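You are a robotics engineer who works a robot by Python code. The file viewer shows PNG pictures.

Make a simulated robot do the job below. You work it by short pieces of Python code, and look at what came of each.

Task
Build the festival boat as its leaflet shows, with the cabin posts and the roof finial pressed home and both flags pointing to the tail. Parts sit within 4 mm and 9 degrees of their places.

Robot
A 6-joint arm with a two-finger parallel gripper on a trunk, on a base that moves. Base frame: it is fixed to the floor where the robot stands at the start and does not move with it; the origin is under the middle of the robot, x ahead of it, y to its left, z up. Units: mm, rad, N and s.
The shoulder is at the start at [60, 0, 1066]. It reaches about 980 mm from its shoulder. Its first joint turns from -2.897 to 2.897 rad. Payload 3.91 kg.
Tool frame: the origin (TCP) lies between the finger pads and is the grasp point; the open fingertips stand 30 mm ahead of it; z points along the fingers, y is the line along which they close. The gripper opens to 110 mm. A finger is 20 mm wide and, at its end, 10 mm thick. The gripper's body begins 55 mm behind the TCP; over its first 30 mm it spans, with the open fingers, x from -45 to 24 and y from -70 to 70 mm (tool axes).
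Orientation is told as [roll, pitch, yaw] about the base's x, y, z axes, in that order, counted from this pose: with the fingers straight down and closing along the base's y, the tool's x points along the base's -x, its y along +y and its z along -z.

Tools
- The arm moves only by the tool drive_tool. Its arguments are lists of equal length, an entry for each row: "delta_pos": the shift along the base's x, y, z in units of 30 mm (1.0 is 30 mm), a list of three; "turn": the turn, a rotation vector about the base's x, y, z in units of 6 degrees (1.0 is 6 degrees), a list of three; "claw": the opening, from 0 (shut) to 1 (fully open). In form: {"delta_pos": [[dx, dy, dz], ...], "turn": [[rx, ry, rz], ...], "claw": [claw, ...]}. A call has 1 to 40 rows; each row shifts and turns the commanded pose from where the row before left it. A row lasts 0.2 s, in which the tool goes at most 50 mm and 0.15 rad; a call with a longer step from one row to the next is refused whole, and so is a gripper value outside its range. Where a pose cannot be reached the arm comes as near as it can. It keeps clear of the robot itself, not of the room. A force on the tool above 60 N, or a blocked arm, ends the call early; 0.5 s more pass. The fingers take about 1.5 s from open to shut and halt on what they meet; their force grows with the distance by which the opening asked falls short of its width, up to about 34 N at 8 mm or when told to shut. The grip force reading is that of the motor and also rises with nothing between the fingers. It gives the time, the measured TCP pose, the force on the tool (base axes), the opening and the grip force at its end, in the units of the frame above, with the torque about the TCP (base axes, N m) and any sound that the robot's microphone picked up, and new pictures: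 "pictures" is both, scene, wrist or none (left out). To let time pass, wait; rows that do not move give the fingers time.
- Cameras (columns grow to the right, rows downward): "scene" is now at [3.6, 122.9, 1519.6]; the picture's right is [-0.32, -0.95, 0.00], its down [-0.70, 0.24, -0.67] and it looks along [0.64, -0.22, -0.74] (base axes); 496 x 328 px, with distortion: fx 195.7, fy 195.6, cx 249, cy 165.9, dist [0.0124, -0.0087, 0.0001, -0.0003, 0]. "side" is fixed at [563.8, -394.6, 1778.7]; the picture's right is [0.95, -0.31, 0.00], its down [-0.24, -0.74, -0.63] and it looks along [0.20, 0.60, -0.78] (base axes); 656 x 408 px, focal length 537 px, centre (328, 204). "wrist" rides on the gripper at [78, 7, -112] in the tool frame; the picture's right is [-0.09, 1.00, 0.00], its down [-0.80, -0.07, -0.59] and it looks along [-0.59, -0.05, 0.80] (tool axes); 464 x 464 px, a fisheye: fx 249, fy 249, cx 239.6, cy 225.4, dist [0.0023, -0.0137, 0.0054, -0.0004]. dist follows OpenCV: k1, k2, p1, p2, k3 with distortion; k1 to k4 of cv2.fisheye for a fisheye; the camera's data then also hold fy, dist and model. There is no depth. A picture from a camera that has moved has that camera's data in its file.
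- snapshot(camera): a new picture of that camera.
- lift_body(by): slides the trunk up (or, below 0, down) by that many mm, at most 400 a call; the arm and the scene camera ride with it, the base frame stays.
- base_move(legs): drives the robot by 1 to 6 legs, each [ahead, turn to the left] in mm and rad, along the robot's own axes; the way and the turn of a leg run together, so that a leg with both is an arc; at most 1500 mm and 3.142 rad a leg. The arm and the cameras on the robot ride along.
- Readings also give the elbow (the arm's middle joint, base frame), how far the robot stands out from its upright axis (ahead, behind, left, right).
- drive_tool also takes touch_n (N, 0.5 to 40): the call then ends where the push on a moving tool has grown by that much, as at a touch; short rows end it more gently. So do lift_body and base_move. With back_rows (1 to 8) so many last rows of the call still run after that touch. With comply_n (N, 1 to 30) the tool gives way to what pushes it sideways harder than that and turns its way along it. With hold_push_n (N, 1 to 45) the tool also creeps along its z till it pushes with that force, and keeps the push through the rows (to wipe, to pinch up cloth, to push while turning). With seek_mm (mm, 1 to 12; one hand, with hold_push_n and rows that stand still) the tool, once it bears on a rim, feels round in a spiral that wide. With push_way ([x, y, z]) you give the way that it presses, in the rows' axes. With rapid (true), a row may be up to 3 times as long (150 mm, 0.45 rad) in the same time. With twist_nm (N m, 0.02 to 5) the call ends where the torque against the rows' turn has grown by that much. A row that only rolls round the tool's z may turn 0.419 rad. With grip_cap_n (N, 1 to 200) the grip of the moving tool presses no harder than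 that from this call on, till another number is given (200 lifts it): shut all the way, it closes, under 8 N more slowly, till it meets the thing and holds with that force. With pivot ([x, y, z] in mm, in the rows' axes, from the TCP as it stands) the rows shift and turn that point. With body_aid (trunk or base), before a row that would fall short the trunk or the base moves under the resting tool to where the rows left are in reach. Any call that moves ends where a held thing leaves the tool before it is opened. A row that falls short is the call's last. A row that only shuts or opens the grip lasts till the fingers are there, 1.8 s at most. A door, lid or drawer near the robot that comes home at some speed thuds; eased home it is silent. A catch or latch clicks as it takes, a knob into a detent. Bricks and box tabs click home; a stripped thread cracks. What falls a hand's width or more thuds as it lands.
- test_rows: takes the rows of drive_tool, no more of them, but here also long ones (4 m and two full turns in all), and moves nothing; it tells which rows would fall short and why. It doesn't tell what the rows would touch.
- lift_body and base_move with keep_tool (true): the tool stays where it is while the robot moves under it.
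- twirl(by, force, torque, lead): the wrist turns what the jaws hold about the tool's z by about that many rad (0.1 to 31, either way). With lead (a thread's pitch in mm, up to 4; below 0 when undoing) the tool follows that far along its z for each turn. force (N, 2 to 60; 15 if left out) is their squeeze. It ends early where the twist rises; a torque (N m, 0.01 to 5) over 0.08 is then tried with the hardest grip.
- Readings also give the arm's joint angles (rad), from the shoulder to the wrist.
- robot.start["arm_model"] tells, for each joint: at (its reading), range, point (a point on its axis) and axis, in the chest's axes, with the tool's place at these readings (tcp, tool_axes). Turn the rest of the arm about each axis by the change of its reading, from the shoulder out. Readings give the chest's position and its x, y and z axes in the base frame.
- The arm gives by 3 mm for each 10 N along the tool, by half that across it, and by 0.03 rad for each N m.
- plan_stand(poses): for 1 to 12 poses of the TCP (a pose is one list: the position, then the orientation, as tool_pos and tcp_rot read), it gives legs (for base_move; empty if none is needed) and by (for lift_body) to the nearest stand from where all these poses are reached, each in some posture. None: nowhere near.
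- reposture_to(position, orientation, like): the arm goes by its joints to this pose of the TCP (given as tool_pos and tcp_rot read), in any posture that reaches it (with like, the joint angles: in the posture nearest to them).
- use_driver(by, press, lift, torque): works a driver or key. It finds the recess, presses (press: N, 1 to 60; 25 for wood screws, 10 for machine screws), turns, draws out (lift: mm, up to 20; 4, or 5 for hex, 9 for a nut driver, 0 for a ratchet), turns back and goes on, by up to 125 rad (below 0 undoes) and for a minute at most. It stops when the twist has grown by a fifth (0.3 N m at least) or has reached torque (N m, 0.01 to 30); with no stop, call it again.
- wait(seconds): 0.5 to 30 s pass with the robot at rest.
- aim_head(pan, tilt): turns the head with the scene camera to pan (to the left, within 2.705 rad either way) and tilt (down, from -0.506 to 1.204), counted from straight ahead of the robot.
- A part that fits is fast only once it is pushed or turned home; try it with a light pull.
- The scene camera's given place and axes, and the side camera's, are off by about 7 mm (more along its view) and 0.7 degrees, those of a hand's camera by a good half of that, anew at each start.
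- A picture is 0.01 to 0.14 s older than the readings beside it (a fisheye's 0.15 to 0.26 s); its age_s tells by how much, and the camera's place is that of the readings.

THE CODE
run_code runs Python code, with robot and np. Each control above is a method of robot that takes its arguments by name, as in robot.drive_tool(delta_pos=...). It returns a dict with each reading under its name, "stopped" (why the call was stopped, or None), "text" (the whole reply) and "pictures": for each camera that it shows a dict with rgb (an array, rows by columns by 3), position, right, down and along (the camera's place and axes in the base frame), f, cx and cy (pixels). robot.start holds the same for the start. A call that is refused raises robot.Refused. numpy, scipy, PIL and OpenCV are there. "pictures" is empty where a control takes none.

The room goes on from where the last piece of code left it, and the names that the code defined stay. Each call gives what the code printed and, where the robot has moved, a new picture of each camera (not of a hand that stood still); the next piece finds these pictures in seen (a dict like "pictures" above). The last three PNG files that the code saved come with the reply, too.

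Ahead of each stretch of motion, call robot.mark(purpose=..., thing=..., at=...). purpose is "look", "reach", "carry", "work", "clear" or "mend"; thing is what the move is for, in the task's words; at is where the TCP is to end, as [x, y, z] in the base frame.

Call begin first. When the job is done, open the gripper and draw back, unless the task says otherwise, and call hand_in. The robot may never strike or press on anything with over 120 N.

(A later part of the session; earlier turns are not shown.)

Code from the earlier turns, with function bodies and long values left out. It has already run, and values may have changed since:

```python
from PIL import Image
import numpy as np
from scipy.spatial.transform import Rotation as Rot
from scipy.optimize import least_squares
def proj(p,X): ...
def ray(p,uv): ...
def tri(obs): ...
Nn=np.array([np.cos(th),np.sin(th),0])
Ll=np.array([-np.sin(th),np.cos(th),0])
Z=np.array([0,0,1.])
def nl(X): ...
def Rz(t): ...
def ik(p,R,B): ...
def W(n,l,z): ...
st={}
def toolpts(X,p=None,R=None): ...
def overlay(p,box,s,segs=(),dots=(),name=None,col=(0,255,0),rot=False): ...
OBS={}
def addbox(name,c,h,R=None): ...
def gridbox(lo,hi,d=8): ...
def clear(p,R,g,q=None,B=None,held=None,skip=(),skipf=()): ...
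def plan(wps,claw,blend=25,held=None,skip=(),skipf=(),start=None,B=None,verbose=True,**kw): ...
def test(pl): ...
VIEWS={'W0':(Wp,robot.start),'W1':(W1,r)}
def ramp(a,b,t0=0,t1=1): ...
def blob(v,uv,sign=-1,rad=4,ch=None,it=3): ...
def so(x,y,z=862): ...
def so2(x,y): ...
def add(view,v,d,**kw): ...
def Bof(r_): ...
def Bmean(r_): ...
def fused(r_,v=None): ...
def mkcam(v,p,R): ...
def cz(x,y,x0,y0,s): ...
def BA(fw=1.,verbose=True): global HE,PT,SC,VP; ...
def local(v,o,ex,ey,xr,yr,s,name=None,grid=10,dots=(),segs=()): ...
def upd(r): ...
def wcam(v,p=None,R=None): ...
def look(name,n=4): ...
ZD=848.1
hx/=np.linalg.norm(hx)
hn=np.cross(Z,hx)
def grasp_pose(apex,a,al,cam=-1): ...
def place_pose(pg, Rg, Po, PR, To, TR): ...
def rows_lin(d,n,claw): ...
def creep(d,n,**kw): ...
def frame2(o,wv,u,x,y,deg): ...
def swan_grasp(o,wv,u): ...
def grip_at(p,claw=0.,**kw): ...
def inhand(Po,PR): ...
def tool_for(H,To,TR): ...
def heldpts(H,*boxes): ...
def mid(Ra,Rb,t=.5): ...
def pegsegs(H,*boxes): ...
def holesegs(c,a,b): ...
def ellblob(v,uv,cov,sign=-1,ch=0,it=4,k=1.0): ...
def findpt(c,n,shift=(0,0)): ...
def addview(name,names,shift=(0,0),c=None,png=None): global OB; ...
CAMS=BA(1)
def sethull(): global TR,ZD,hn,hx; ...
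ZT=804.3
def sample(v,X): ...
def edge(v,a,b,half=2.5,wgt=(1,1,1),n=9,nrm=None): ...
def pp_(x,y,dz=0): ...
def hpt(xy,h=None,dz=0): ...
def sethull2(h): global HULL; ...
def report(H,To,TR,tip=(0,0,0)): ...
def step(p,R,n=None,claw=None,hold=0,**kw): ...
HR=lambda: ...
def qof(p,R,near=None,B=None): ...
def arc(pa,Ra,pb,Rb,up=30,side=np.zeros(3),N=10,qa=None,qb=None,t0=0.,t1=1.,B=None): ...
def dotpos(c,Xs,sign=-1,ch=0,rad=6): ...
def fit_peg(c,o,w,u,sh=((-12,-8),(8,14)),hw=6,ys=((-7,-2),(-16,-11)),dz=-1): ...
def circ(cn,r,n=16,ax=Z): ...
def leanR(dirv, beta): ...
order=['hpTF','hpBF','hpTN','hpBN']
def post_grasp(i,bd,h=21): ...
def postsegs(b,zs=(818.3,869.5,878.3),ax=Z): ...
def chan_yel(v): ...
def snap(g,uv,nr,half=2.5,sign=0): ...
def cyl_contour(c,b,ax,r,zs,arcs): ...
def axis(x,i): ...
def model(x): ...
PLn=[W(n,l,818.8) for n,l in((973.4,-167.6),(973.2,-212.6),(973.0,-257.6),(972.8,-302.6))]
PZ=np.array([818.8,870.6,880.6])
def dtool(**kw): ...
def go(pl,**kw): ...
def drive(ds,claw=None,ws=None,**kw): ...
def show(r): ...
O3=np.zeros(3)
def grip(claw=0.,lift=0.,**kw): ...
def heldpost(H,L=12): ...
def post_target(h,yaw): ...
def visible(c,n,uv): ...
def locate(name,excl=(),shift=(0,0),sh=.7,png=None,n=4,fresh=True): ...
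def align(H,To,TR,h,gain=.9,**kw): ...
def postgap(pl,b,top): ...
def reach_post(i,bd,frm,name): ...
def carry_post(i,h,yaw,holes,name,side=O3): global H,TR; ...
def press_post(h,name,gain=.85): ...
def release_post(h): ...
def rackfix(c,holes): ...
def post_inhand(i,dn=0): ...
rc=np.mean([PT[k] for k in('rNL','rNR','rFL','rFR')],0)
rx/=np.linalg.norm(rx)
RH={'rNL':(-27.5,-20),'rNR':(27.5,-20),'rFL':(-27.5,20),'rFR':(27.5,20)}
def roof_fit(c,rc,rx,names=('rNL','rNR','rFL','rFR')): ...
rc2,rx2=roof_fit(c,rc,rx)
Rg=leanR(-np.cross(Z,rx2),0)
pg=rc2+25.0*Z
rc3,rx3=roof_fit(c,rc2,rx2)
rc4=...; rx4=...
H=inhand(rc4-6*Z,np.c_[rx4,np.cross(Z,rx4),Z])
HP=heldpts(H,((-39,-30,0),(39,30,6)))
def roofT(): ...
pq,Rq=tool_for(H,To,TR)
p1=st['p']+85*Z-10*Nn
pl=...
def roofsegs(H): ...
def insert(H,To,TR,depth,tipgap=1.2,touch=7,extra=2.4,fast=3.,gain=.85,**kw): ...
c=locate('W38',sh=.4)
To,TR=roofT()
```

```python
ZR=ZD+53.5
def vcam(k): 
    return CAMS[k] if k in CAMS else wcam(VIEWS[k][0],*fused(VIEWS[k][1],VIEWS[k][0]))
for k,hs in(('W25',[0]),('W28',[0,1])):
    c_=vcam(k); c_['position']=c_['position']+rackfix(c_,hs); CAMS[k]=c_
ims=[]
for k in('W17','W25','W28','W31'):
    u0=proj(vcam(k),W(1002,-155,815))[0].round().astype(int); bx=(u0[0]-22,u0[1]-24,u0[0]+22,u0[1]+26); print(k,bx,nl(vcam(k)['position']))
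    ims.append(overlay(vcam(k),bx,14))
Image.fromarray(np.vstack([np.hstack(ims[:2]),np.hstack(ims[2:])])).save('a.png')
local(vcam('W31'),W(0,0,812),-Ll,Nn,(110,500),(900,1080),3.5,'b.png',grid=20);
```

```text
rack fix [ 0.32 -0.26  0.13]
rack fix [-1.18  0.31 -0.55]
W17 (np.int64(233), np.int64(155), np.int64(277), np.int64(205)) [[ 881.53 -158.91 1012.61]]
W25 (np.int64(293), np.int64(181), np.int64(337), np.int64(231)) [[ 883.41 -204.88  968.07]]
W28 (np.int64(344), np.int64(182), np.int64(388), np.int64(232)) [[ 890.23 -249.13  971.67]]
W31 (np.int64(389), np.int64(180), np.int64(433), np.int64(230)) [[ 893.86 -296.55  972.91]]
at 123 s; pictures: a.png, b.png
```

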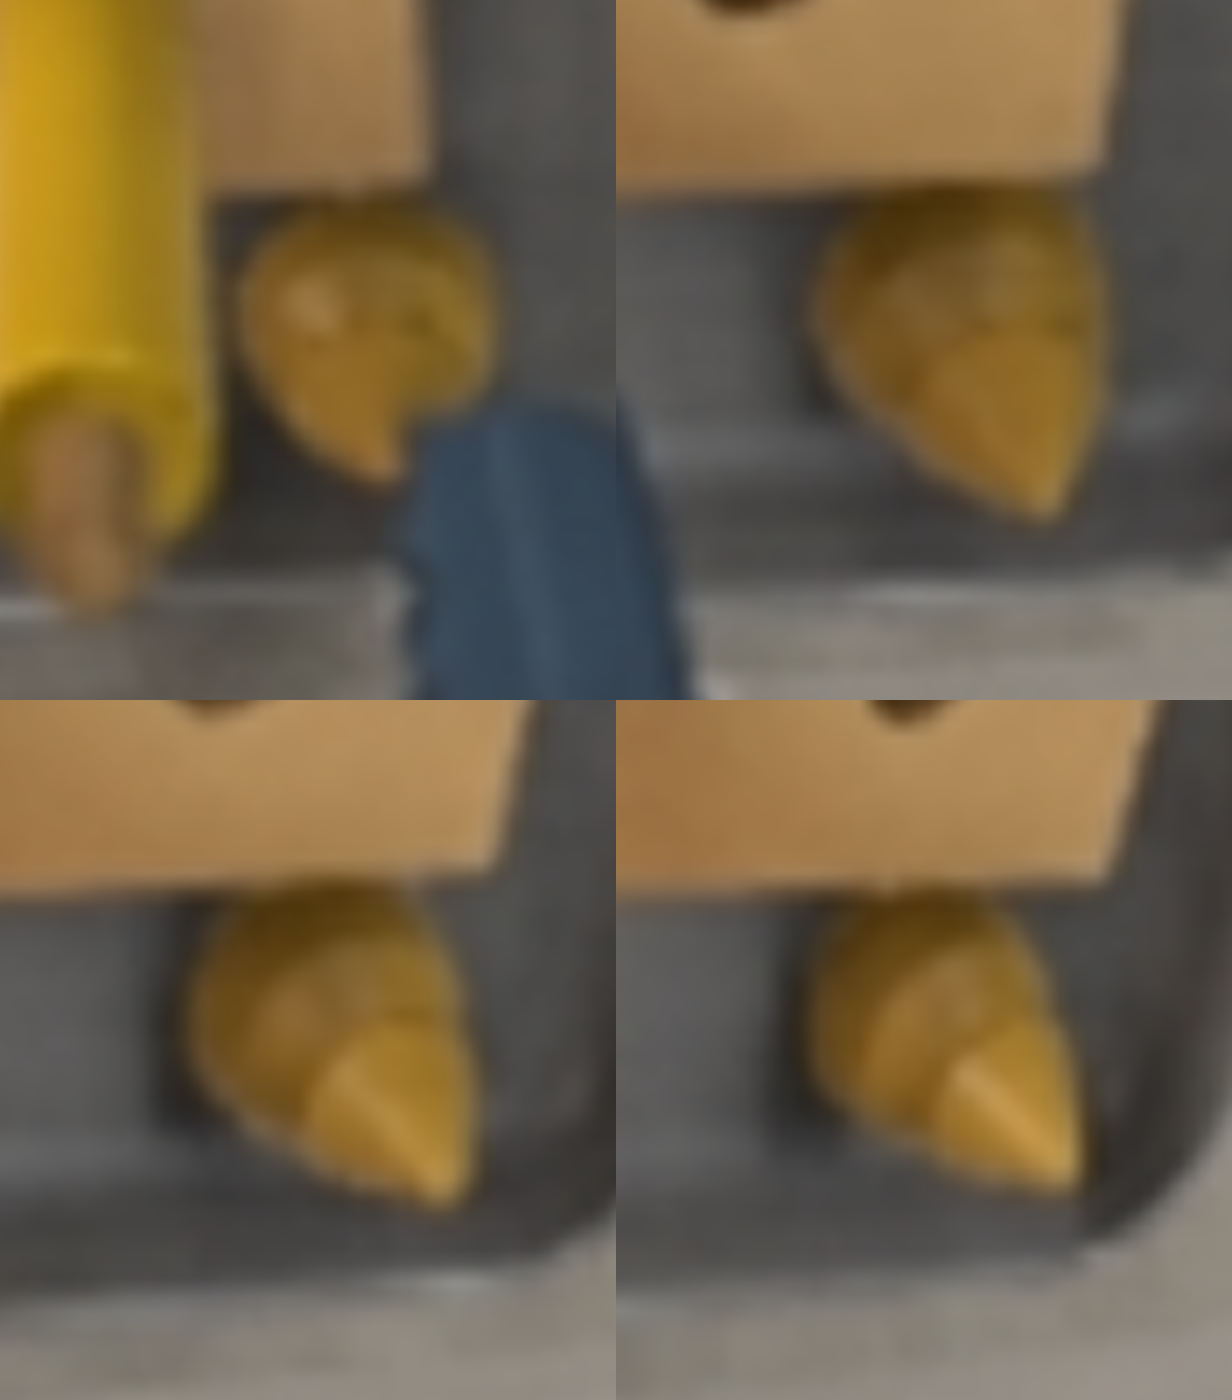

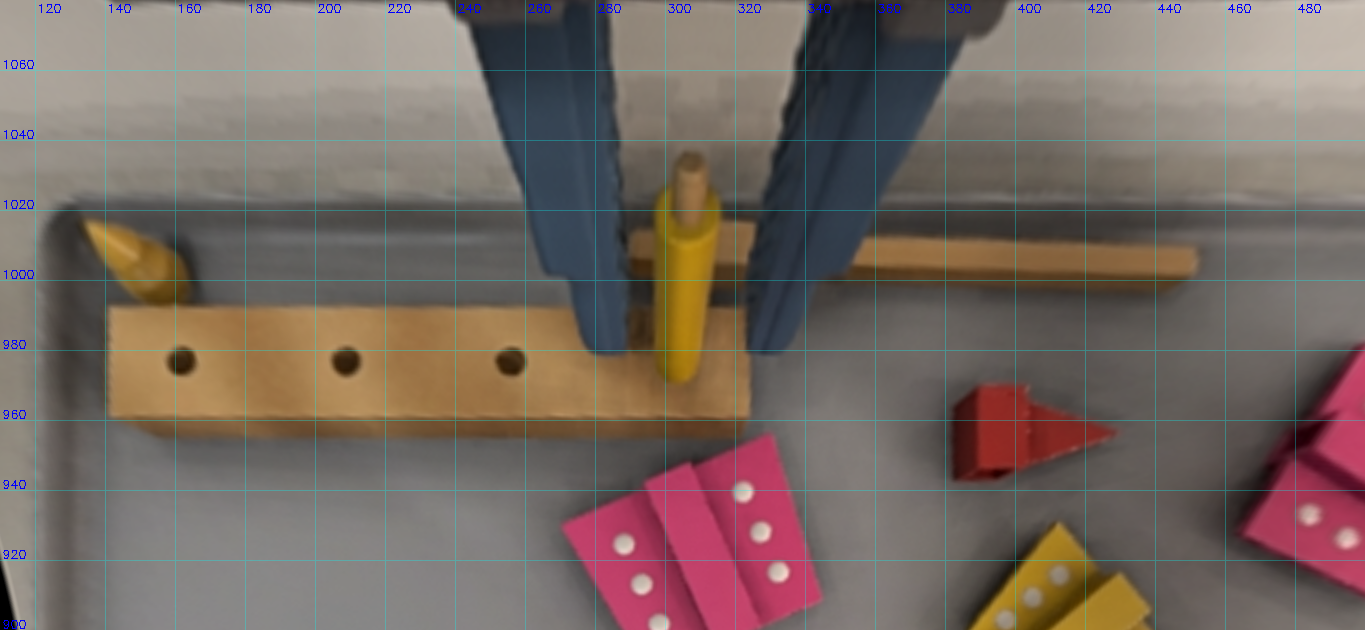

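```python
FT,e=tri([(vcam('W25'),cz(432,512,293,181,14)),(vcam('W28'),cz(445,503,344,182,14)),(vcam('W31'),cz(452,483,389,180,14))]); print(nl(FT),e)
FB=FT*[1,1,0]+ZT*Z
def finsegs(b,ax=Z): return circ(b,8,ax=ax)+circ(b+10*ax,8,ax=ax)+circ(b+18*ax,5,ax=ax)+circ(b+(FT[2]-ZT)*ax,.6,ax=ax)
ims=[]
for k in('W17','W25','W28','W31'):
    u0=proj(vcam(k),W(1002,-155,815))[0].round().astype(int); bx=(u0[0]-22,u0[1]-24,u0[0]+22,u0[1]+26)
    ims.append(overlay(vcam(k),bx,12,finsegs(FB)))
Image.fromarray(np.vstack([np.hstack(ims[:2]),np.hstack(ims[2:])])).save('a.png')
local(vcam('W17'),W(0,0,818.8),-Ll,Nn,(110,200),(940,1060),9,'b.png',grid=10);
```

```text
[[1004.74 -151.04  827.74]] [0.3, 0.4, 0.2]
at 123 s; pictures: a.png, b.png
```

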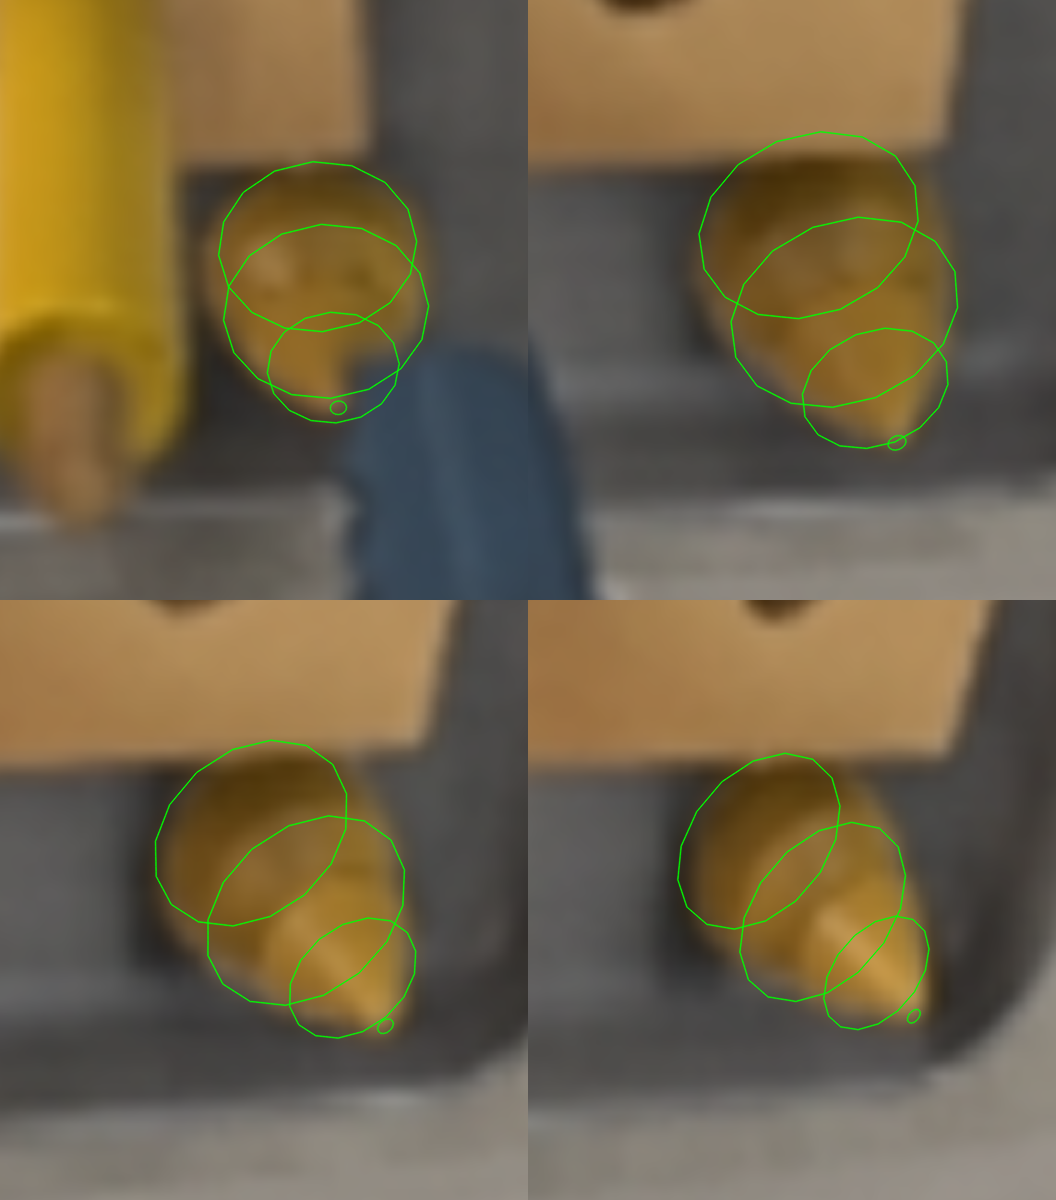

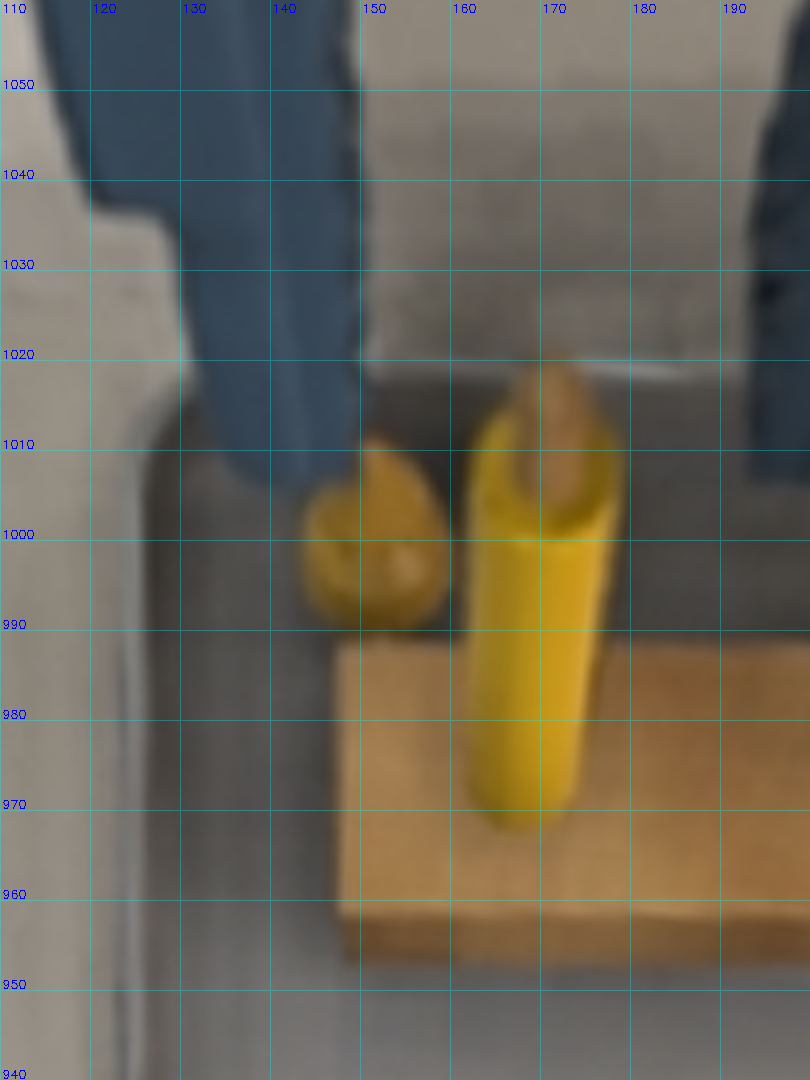

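```python
ims=[local(vcam(k),W(0,0,z),-Ll,Nn,(110,180),(980,1035),9,grid=5) for k,z in(('W17',812),('W28',812),('W17',ZT),('W28',ZT))]
Image.fromarray(np.vstack([np.hstack(ims[:2]),np.hstack(ims[2:])])).save('a.png')
# near rim, seen from both sides
ims=[local(vcam(k),W(0,0,812),-Ll,Nn,(110,180),(660,715),9,grid=5) for k in('W3','W2','W7','W21')]
Image.fromarray(np.vstack([np.hstack(ims[:2]),np.hstack(ims[2:])])).save('b.png')
print([nl(vcam(k)['position'])[0].round() for k in('W3','W2','W7','W21')])
```

```text
[array([ 743., -217., 1028.]), array([ 758., -387., 1137.]), array([ 796., -214.,  965.]), array([ 530., -242., 1013.])]
at 123 s; pictures: a.png, b.png
```

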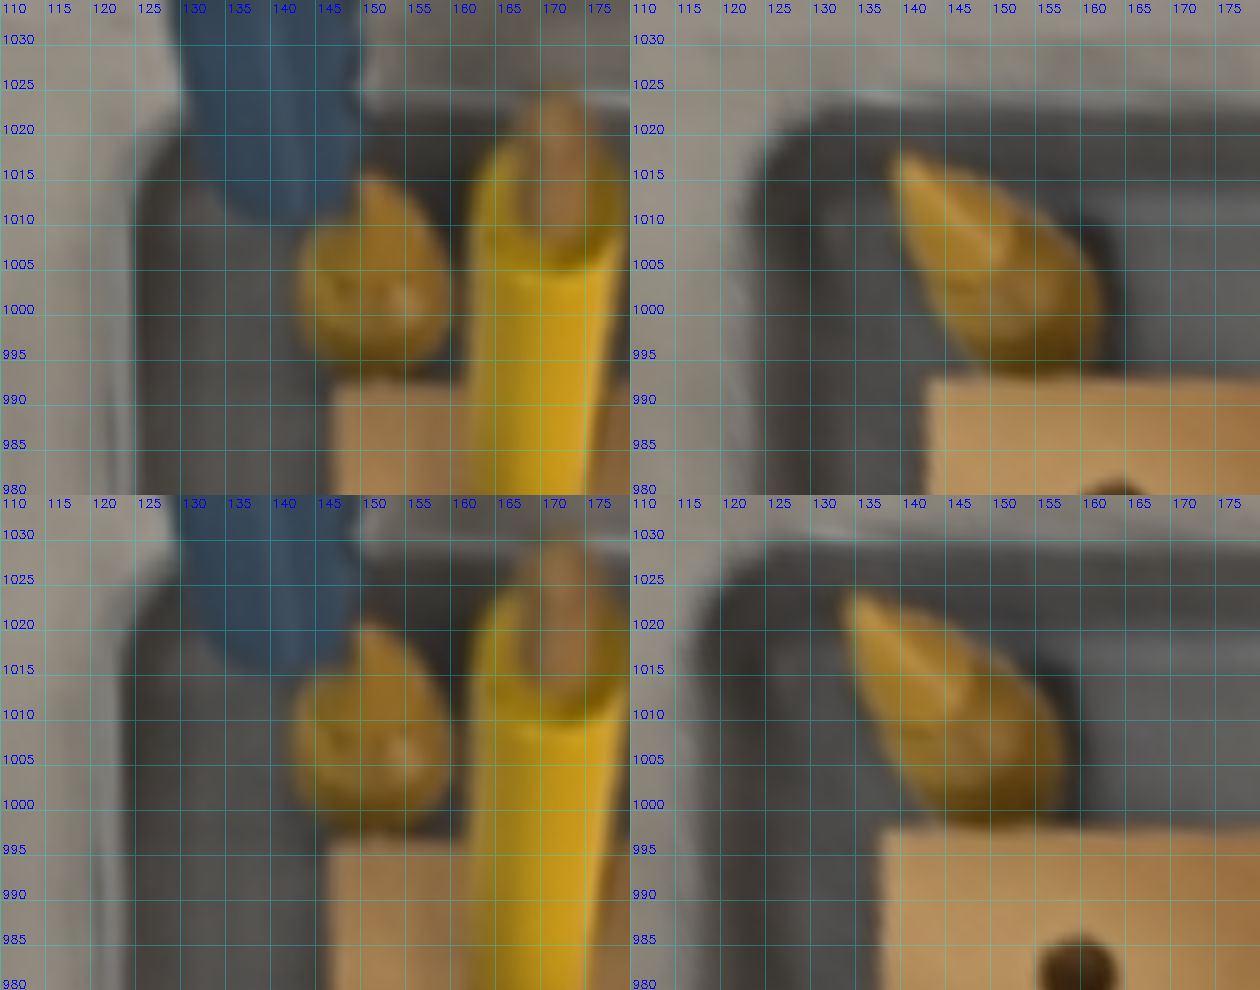

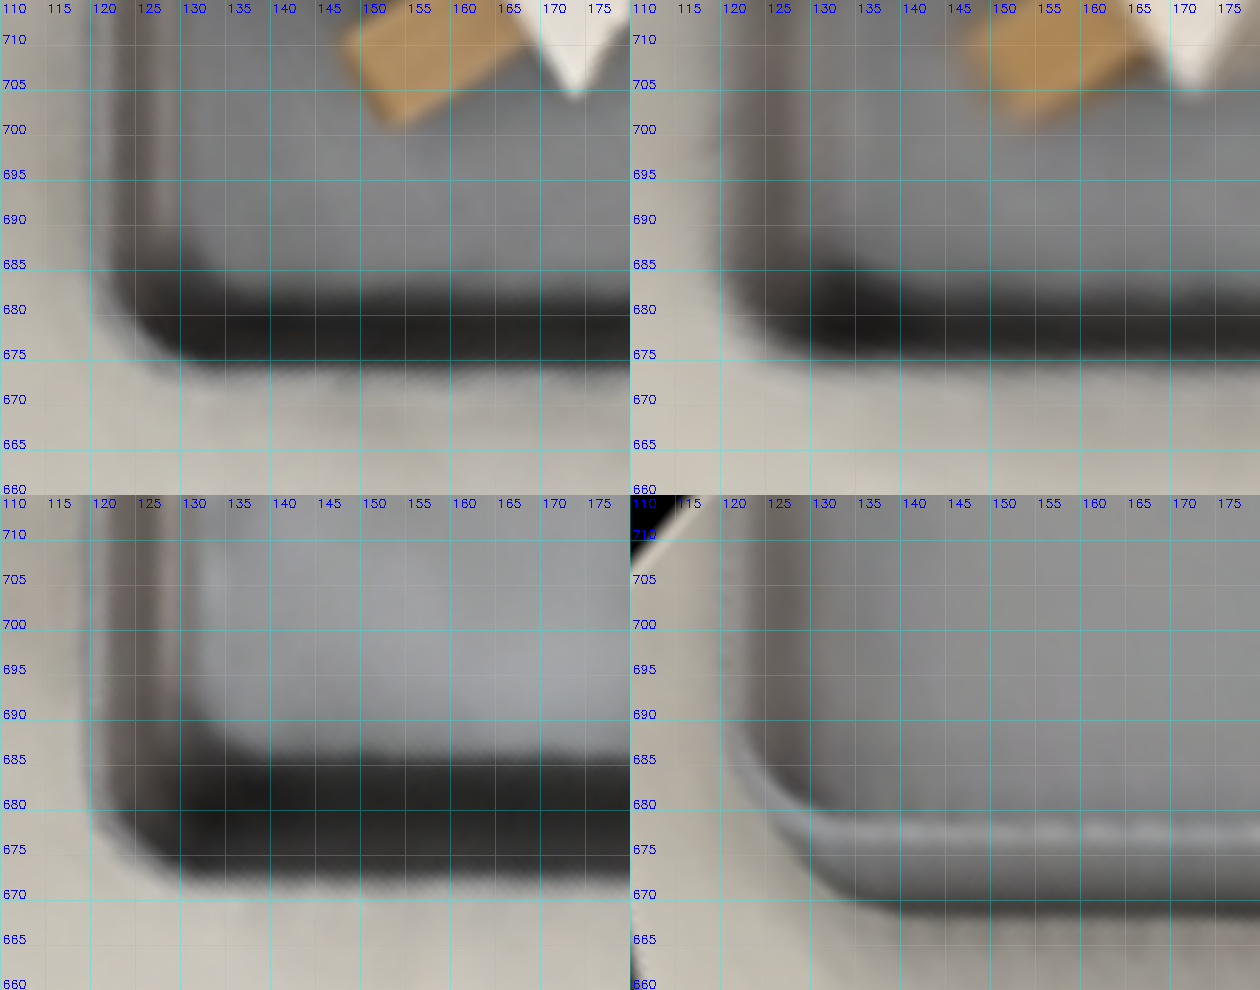

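```python
addbox('rimF',W(1021,-348,809),(2,226,7)); addbox('rimN',W(674,-348,809),(2,226,7)); addbox('rimL',W(847,-123.5,809),(175,2.2,7)); addbox('rimR',W(847,-572,809),(175,2.2,7))
addbox('rack',W(973.4,-235.3,811.5),(15.2,87.7,7.4))
for h in order: OBS.pop('P'+h,None)
addbox('cabin',hpt((-85.5,0),dz=31),(30,39,31),HR()); addbox('rooftop',hpt((-85.5,0),dz=73),(17,20,15),HR())
FING=np.vstack([gridbox((-9,.5,10),(9,10.5,30),3),gridbox((-9,.5,-45),(9,17,10),6),gridbox((-14,-3,-62),(14,16,-45))])
dl=Rz(np.radians(5))@-Nn; Rg=leanR(dl,np.radians(13)); print(nl(Rg[:,1]))
pg=FB+3.3*Z-.6*Nn-30*Rg[:,2]   # middle of the fingertips 3.3 mm over the tray
print(ik(pg,Rg,st['B'])[0],ik(pg+60*Z,Rg,st['B'])[0],clear(pg,Rg,22)[:6])
pl=plan(arc(st['p']+50*Z,st['R'],pg+75*Z-10*Nn,Rg,up=20,N=8)+[(pg+27*Z,Rg)],ramp(.84,.2,.25,.8),skipf=('cabin',),blend=20,acc=10); print(pl['clear'][:8]); test(pl)
```

```text
[[-0.09  1.    0.  ]]
[-0.31  1.35  0.54 -0.05  1.03  0.23] [-0.31  1.27  0.54 -0.05  1.11  0.23] [(1.6, 'fing', 'table'), (3.2, 'fing', 'rimL'), (4.3, 'fing', 'rimF'), (4.6, 'fing', 'rack'), (12.7, 'body', 'wall'), (30.3, 'fing', 'wall')]
rows 20 joint margin 0.14 min|q5| 0.49 q end [-0.31  1.31  0.55 -0.05  1.06  0.23] clear [(1.2, ('fing', 'tail'), 1), (12.7, ('body', 'wall'), 20), (15.7, ('fing', 'rack'), 20), (17.2, ('fing', 'rimL'), 20)]
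[(1.2, ('fing', 'tail'), 1), (12.7, ('body', 'wall'), 20), (15.7, ('fing', 'rack'), 20), (17.2, ('fing', 'rimL'), 20), (19.4, ('fing', 'rooftop'), 4), (21.1, ('fing', 'rimF'), 20), (33.4, ('fing', 'wall'), 18), (35.4, ('body', 'leafback'), 16)]
every row is in reach
at 123 s; pictures: scene, wrist, side
```

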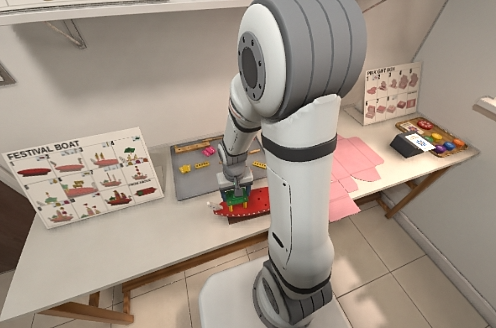

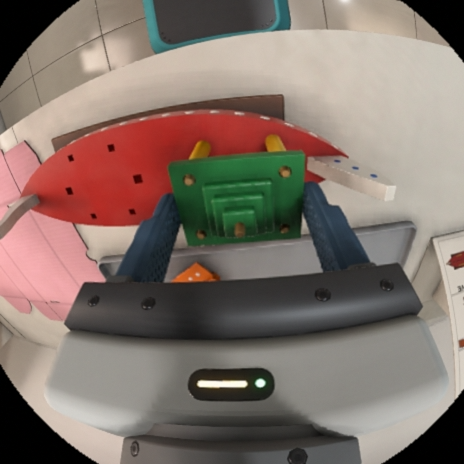

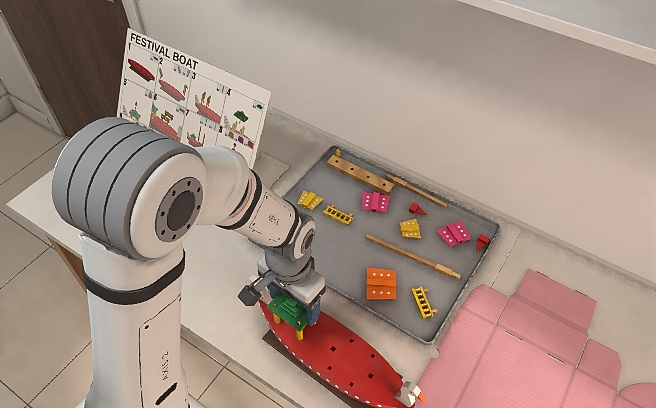

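```python
robot.mark(purpose='clear',thing='roof',at=(st['p']+50*Z).tolist())
r=grip(.8,.3,pictures='wrist'); cR=locate('W39',sh=.4)
wps=arc(st['p']+55*Z,st['R'],pg+75*Z-10*Nn,Rg,up=20,N=8)+[(pg+27*Z,Rg)]
pl=plan(wps,ramp(.8,.2,.25,.8),skipf=('cabin','tail'),blend=20,acc=10)
robot.mark(purpose='reach',thing='roof finial',at=pg.tolist())
r=go(pl); c=look('W40'); d=rackfix(c,[0,1,2,3]); c['position']=c['position']+d; st['p']=st['p']+d; print(nl(st['p']-pg)); CAMS['W40']=c
overlay(c,(180,130,300,250),9,finsegs(FB)+circ(PLn[0],3.5),name='a.png');
overlay(cR,(120,100,360,280),5,[],name='b.png');
```

```text
stop:  | t 123.8 nl [ 555.62 -347.19  932.92] F(nlz) [0.06 0.08 0.2 ] M [-0.04, 0.0, 0.02] open 87.8 grip 0.1 q [-0.11  0.23  2.42 -0.01  0.49  0.16]
locate: tool d [-0.1   0.22 -0.12] hull d [ 0.1  -0.22] -0.02 deg res {'hm1': 0.05, 'hm2': 0.08, 'hrTF': 0.07, 'hrTN': 0.13, 'hrBF': 0.13, 'hrBN': 0.05}
rows 20 joint margin 0.14 min|q5| 0.49 q end [-0.31  1.31  0.55 -0.05  1.06  0.23] clear [(12.7, ('body', 'wall'), 20), (15.7, ('fing', 'rack'), 20), (17.2, ('fing', 'rimL'), 20), (21.1, ('fing', 'rimF'), 20)]
stop:  | t 128.3 nl [ 997.63 -151.05  863.81] F(nlz) [-0.14 -0.02  0.9 ] M [0.01, 0.04, -0.01] open 21.4 grip 0.1 q [-0.31  1.32  0.53 -0.05  1.07  0.23]
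   off target nlz [ 0.22  0.57 -0.02] deg 0.38
rack fix [-0.47 -0.24 -0.49]
[[-0.23  0.33 26.46]]
at 128 s; pictures: scene, wrist, side, a.png, b.png
```

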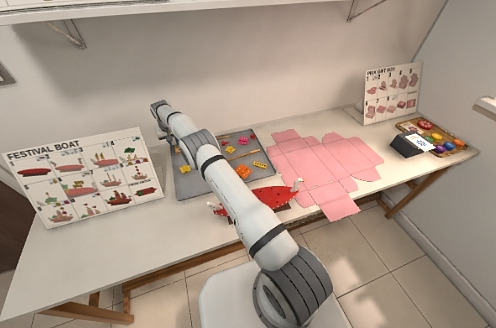

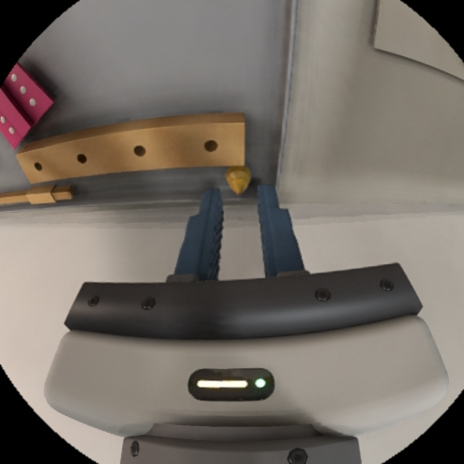

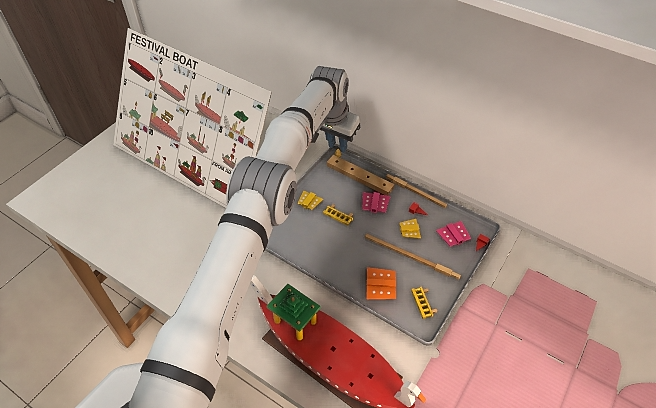

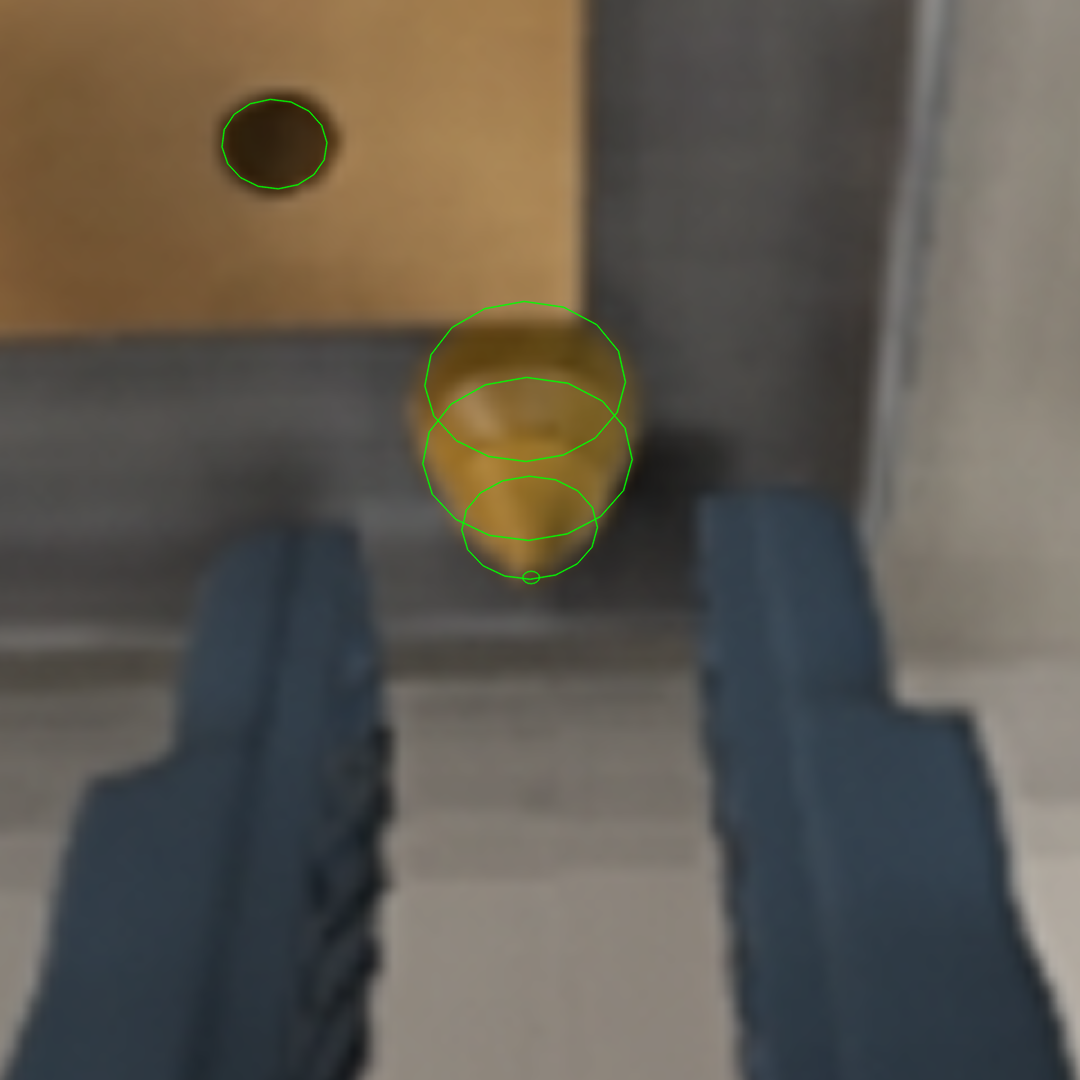

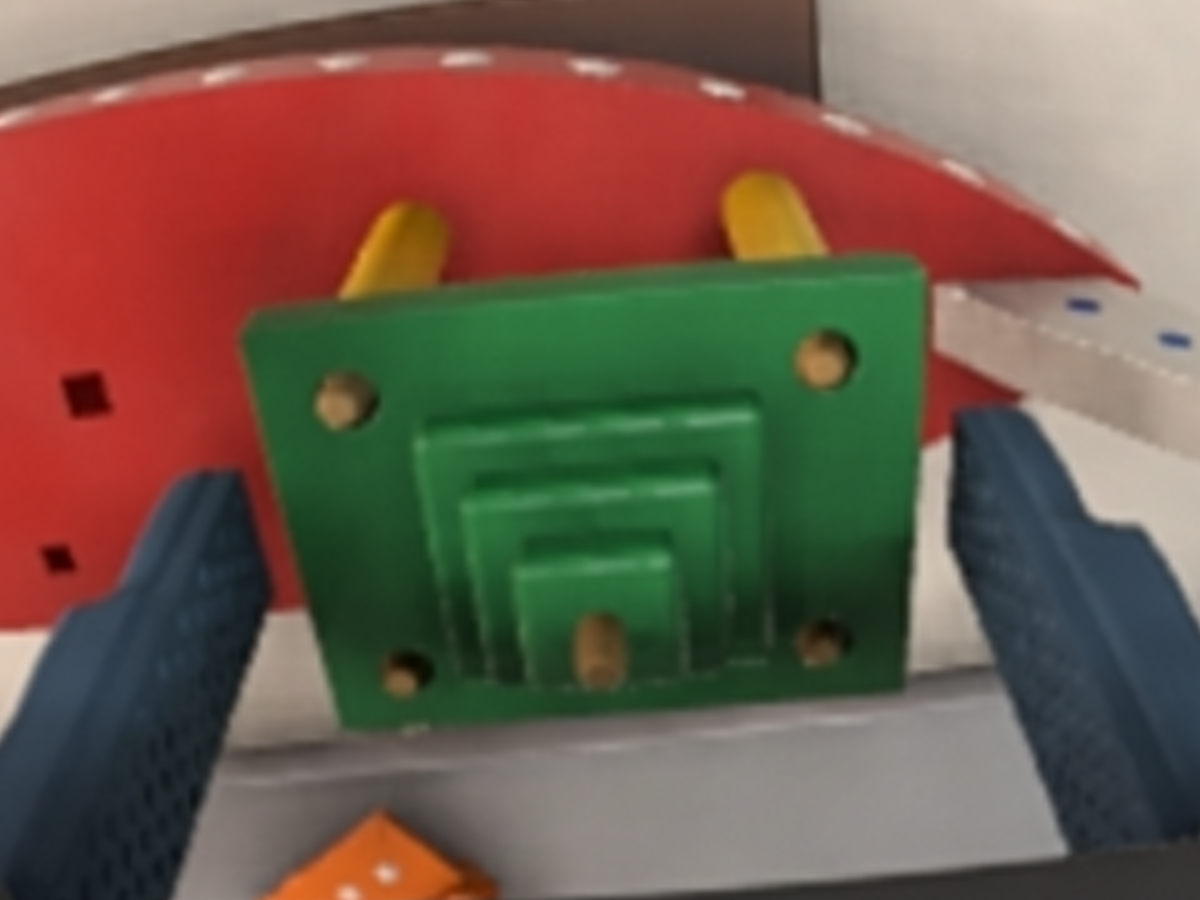

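```python
pg=FB+2.4*Z+1.6*Nn-30*Rg[:,2]
d=pg-st['p']; w=Rot.from_matrix(Rg@st['R'].T).as_rotvec(); lat=d*[1,1,0]; lat-=(lat@Ll)*Ll*.7
ds=[lat/2-4*Z]*2+[(d[2]+8+3.2)/4*Z]*4+[-1*Z]*4
r=drive(ds,ws=[w/2]*2+[O3]*8,touch_n=4,pictures='wrist')
c=look('W41'); d=rackfix(c,[0,1,2,3]); c['position']=c['position']+d; st['p']=st['p']+d; print(nl(st['p']-pg))
overlay(c,(180,140,300,260),8,finsegs(FB)+circ(PLn[0],3.5),name='a.png');
```

```text
stop:  | t 130.6 nl [ 999.88 -151.01  835.18] F(nlz) [-0.17  0.26 -0.3 ] M [-0.05, 0.03, 0.02] open 21.4 grip 0.0 q [-0.31  1.37  0.51 -0.05  1.04  0.23]
rack fix [-0.6  -0.68  0.98]
[[-0.33 -0.06  0.23]]
at 131 s; pictures: scene, wrist, side, a.png
```

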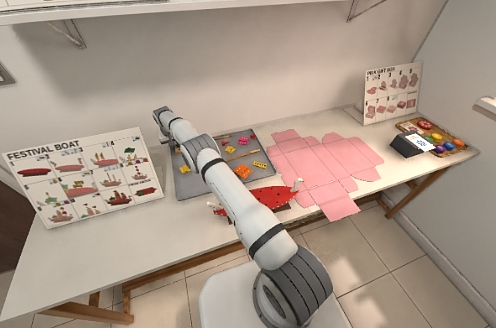

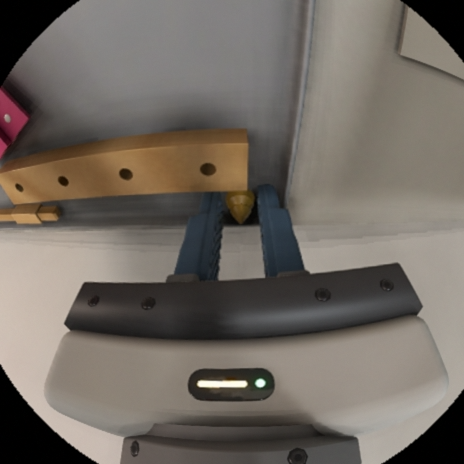

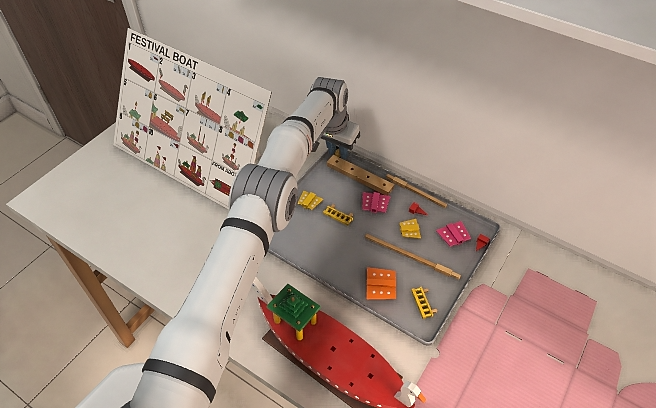

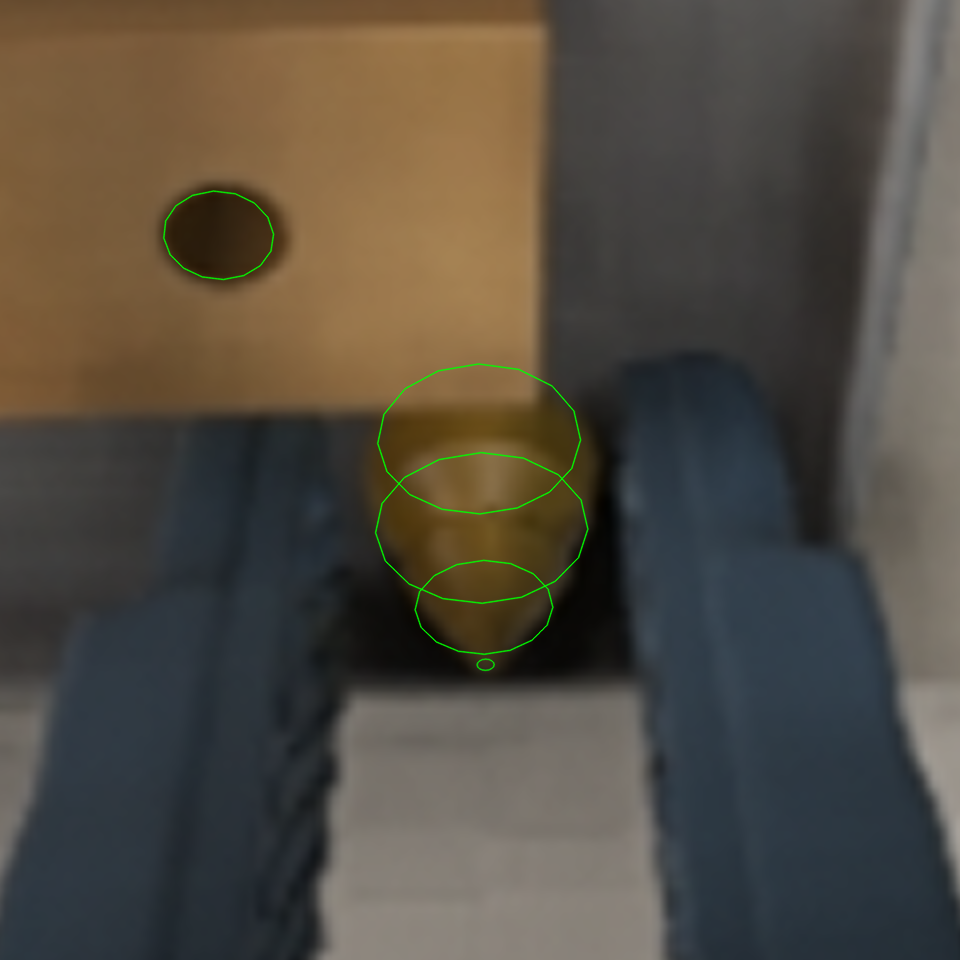

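```python
c41=c; H0=inhand(FB,np.c_[-dl,np.cross(Z,-dl),Z])
r=drive([O3,O3],[0,0],grip_cap_n=22,pictures='wrist')
c=look('W42'); d=rackfix(c,[0,1,2,3]); c['position']=c['position']+d; st['p']=st['p']+d; print(nl(st['p']-pg)); c42=c
H1=inhand(FB,np.c_[-dl,np.cross(Z,-dl),Z]); print(H0[0],H1[0])
Image.fromarray(np.hstack([overlay(c_,(210,170,270,240),11,finsegs(FB)) for c_ in(c41,c42)])).save('a.png')
# the roof's peg, from two views of the roof on the tray
c36=vcam('W36'); rcz=rc4
pb=[cz(598,683,120,90,5),cz(598,722,120,90,5)]
for uv in pb:
    dd=ray(c36,uv)[0]; t=((rc4-c36['position'])[:2]@dd[:2])/(dd[:2]@dd[:2]); print('peg pt over plate top',nl(c36['position']+t*dd-rc4))
```

```text
stop:  | t 131.6 nl [1000.01 -151.13  835.35] F(nlz) [ 0.5  -0.01  0.  ] M [0.02, -0.02, -0.01] open 15.6 grip 19.2 q [-0.31  1.37  0.51 -0.05  1.04  0.22]
    mean force: [0.15, -0.21, 0.5]
rack fix [-0.69 -0.38 -0.11]
[[-0.29  0.11 -0.69]]
[ 1.95  0.17 32.27] [ 1.77 -0.07 31.36]
peg pt over plate top [[ 0.02  0.17 22.45]]
peg pt over plate top [[ 0.02  0.19 29.17]]
at 132 s; pictures: scene, wrist, side, a.png
```

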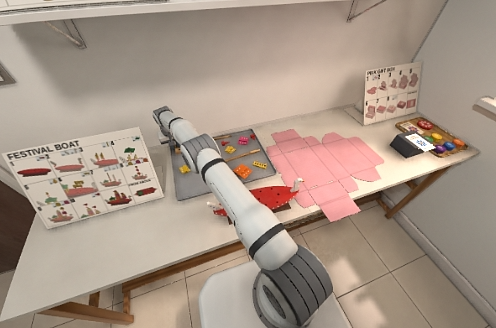

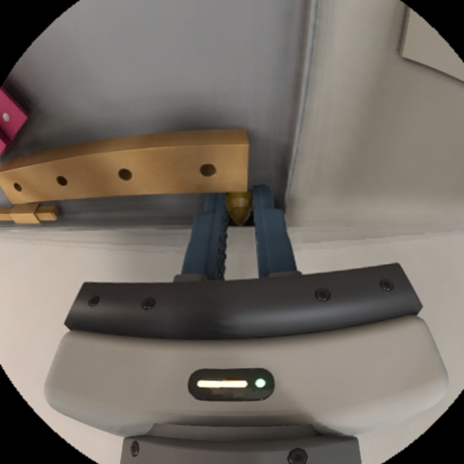

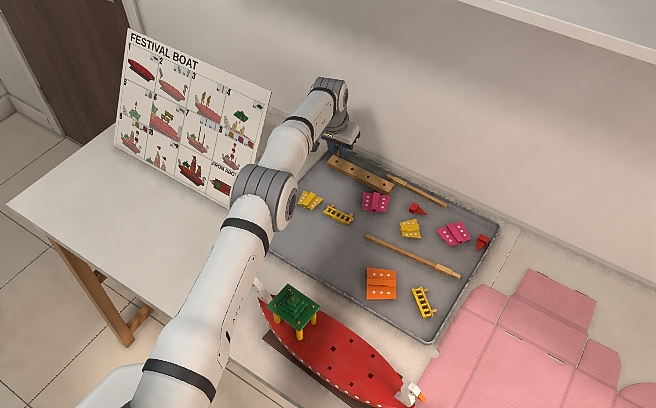

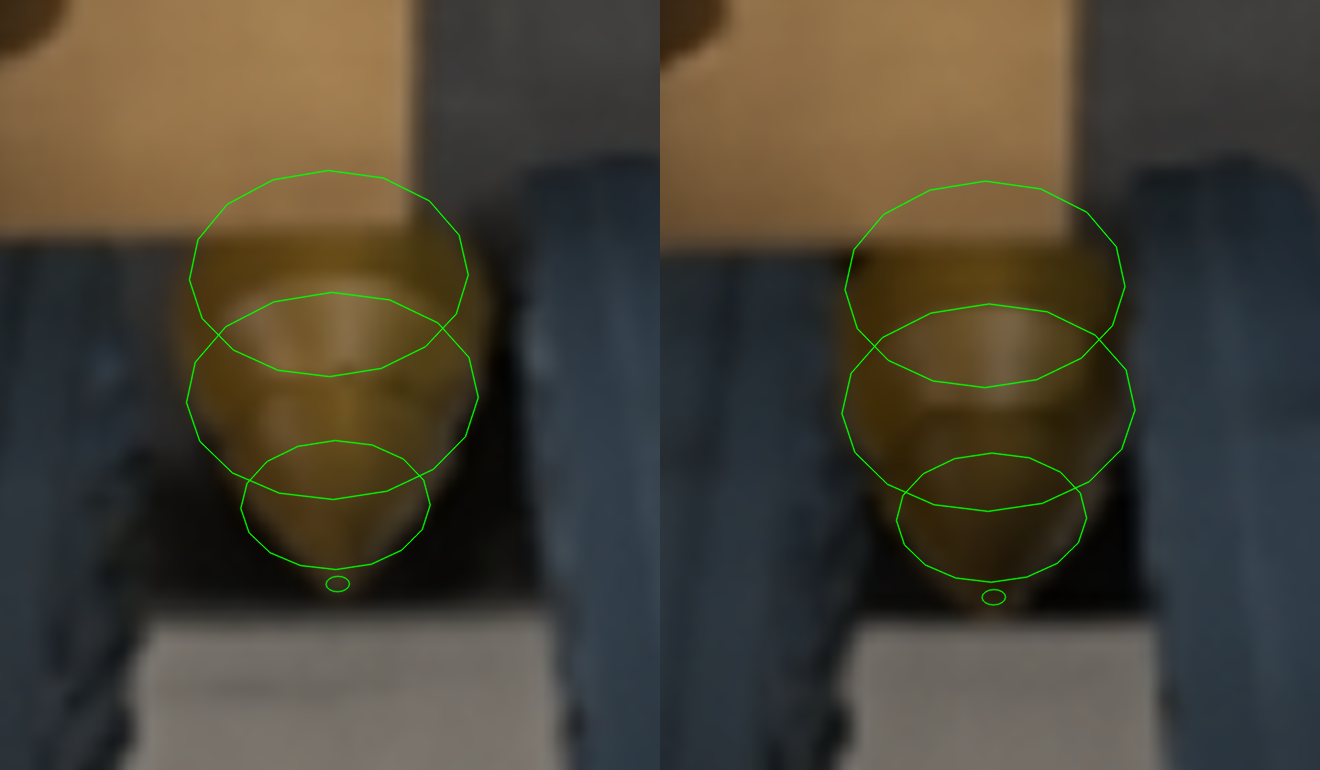

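```python
def roof_edges(c,cen,ex):
    ey=np.cross(Z,ex); f=lambda x,y:cen+x*ex+y*ey; wg=(-1,1.5,0)
    far=edge(c,f(-12,30)+0*Z,f(-30,30),nrm=ey,wgt=wg),edge(c,f(22,30),f(32,30),nrm=ey,wgt=wg)
    rt=edge(c,f(39,-26),f(39,-16),nrm=ex,wgt=wg); lf=edge(c,f(-39,-26),f(-39,-18),nrm=ex,wgt=wg); return np.round([*far,rt,lf],2)
print('on tray',roof_edges(c36,rc4,rx4),' on posts',roof_edges(cR,hpt((-85.5,0),dz=59.5),hx))
for nm,uv,yy in(('tier3 front',cz(592,608,120,90,5),-8),('tier2 front',cz(585,537,120,90,5),-12.5),('tier1 front',cz(585,472,120,90,5),-17)):
    dd=ray(c36,uv)[0]; ry4=np.cross(Z,rx4); t=((rc4+yy*ry4-c36['position'])@ry4)/(dd@ry4); print(nm,(c36['position']+t*dd-rc4)[2])
H=(np.array([1.3,-.1,31.5]),H1[1]); HP=heldpts(H,((-8,-8,0),(8,8,22)))
def finT(yaw=45): return hpt((-85.5,0),dz=59.5+21),post_target('',yaw)
To,TR=finT(); pq,Rq=tool_for(H,To,TR)
pl=plan([(st['p']+30*Z,st['R'])]+arc(st['p']+65*Z-20*Nn,st['R'],pq+50*Z,Rq,up=30,N=8)+[(pq+15*Z,Rq)],0,held=HP,skipf=('table','rack','rimF','rimL'),blend=16,acc=9); print(pl['clear'][:6]); test(pl)
```

```text
on tray [-0.38 -0.43 -0.21 -0.07]  on posts [-1.42  0.25 -0.74 -0.47]
tier3 front 20.111488738699336
tier2 front 12.95502054244821
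tier1 front 6.3912065411054755
rows 21 joint margin 0.06 min|q5| 0.44 q end [ 0.    0.05  2.51  0.37  0.44 -1.07] clear [(7.2, ('fing', 'rooftop'), 21), (7.5, ('held', 'rooftop'), 21), (10.8, ('body', 'wall'), 1), (28.4, ('fing', 'wall'), 1)]
[(7.2, ('fing', 'rooftop'), 21), (7.5, ('held', 'rooftop'), 21), (10.8, ('body', 'wall'), 1), (28.4, ('fing', 'wall'), 1), (31.1, ('held', 'wall'), 1), (32.2, ('body', 'leafback'), 4)]
every row is in reach
at 132 s; pictures: scene, wrist, side
```

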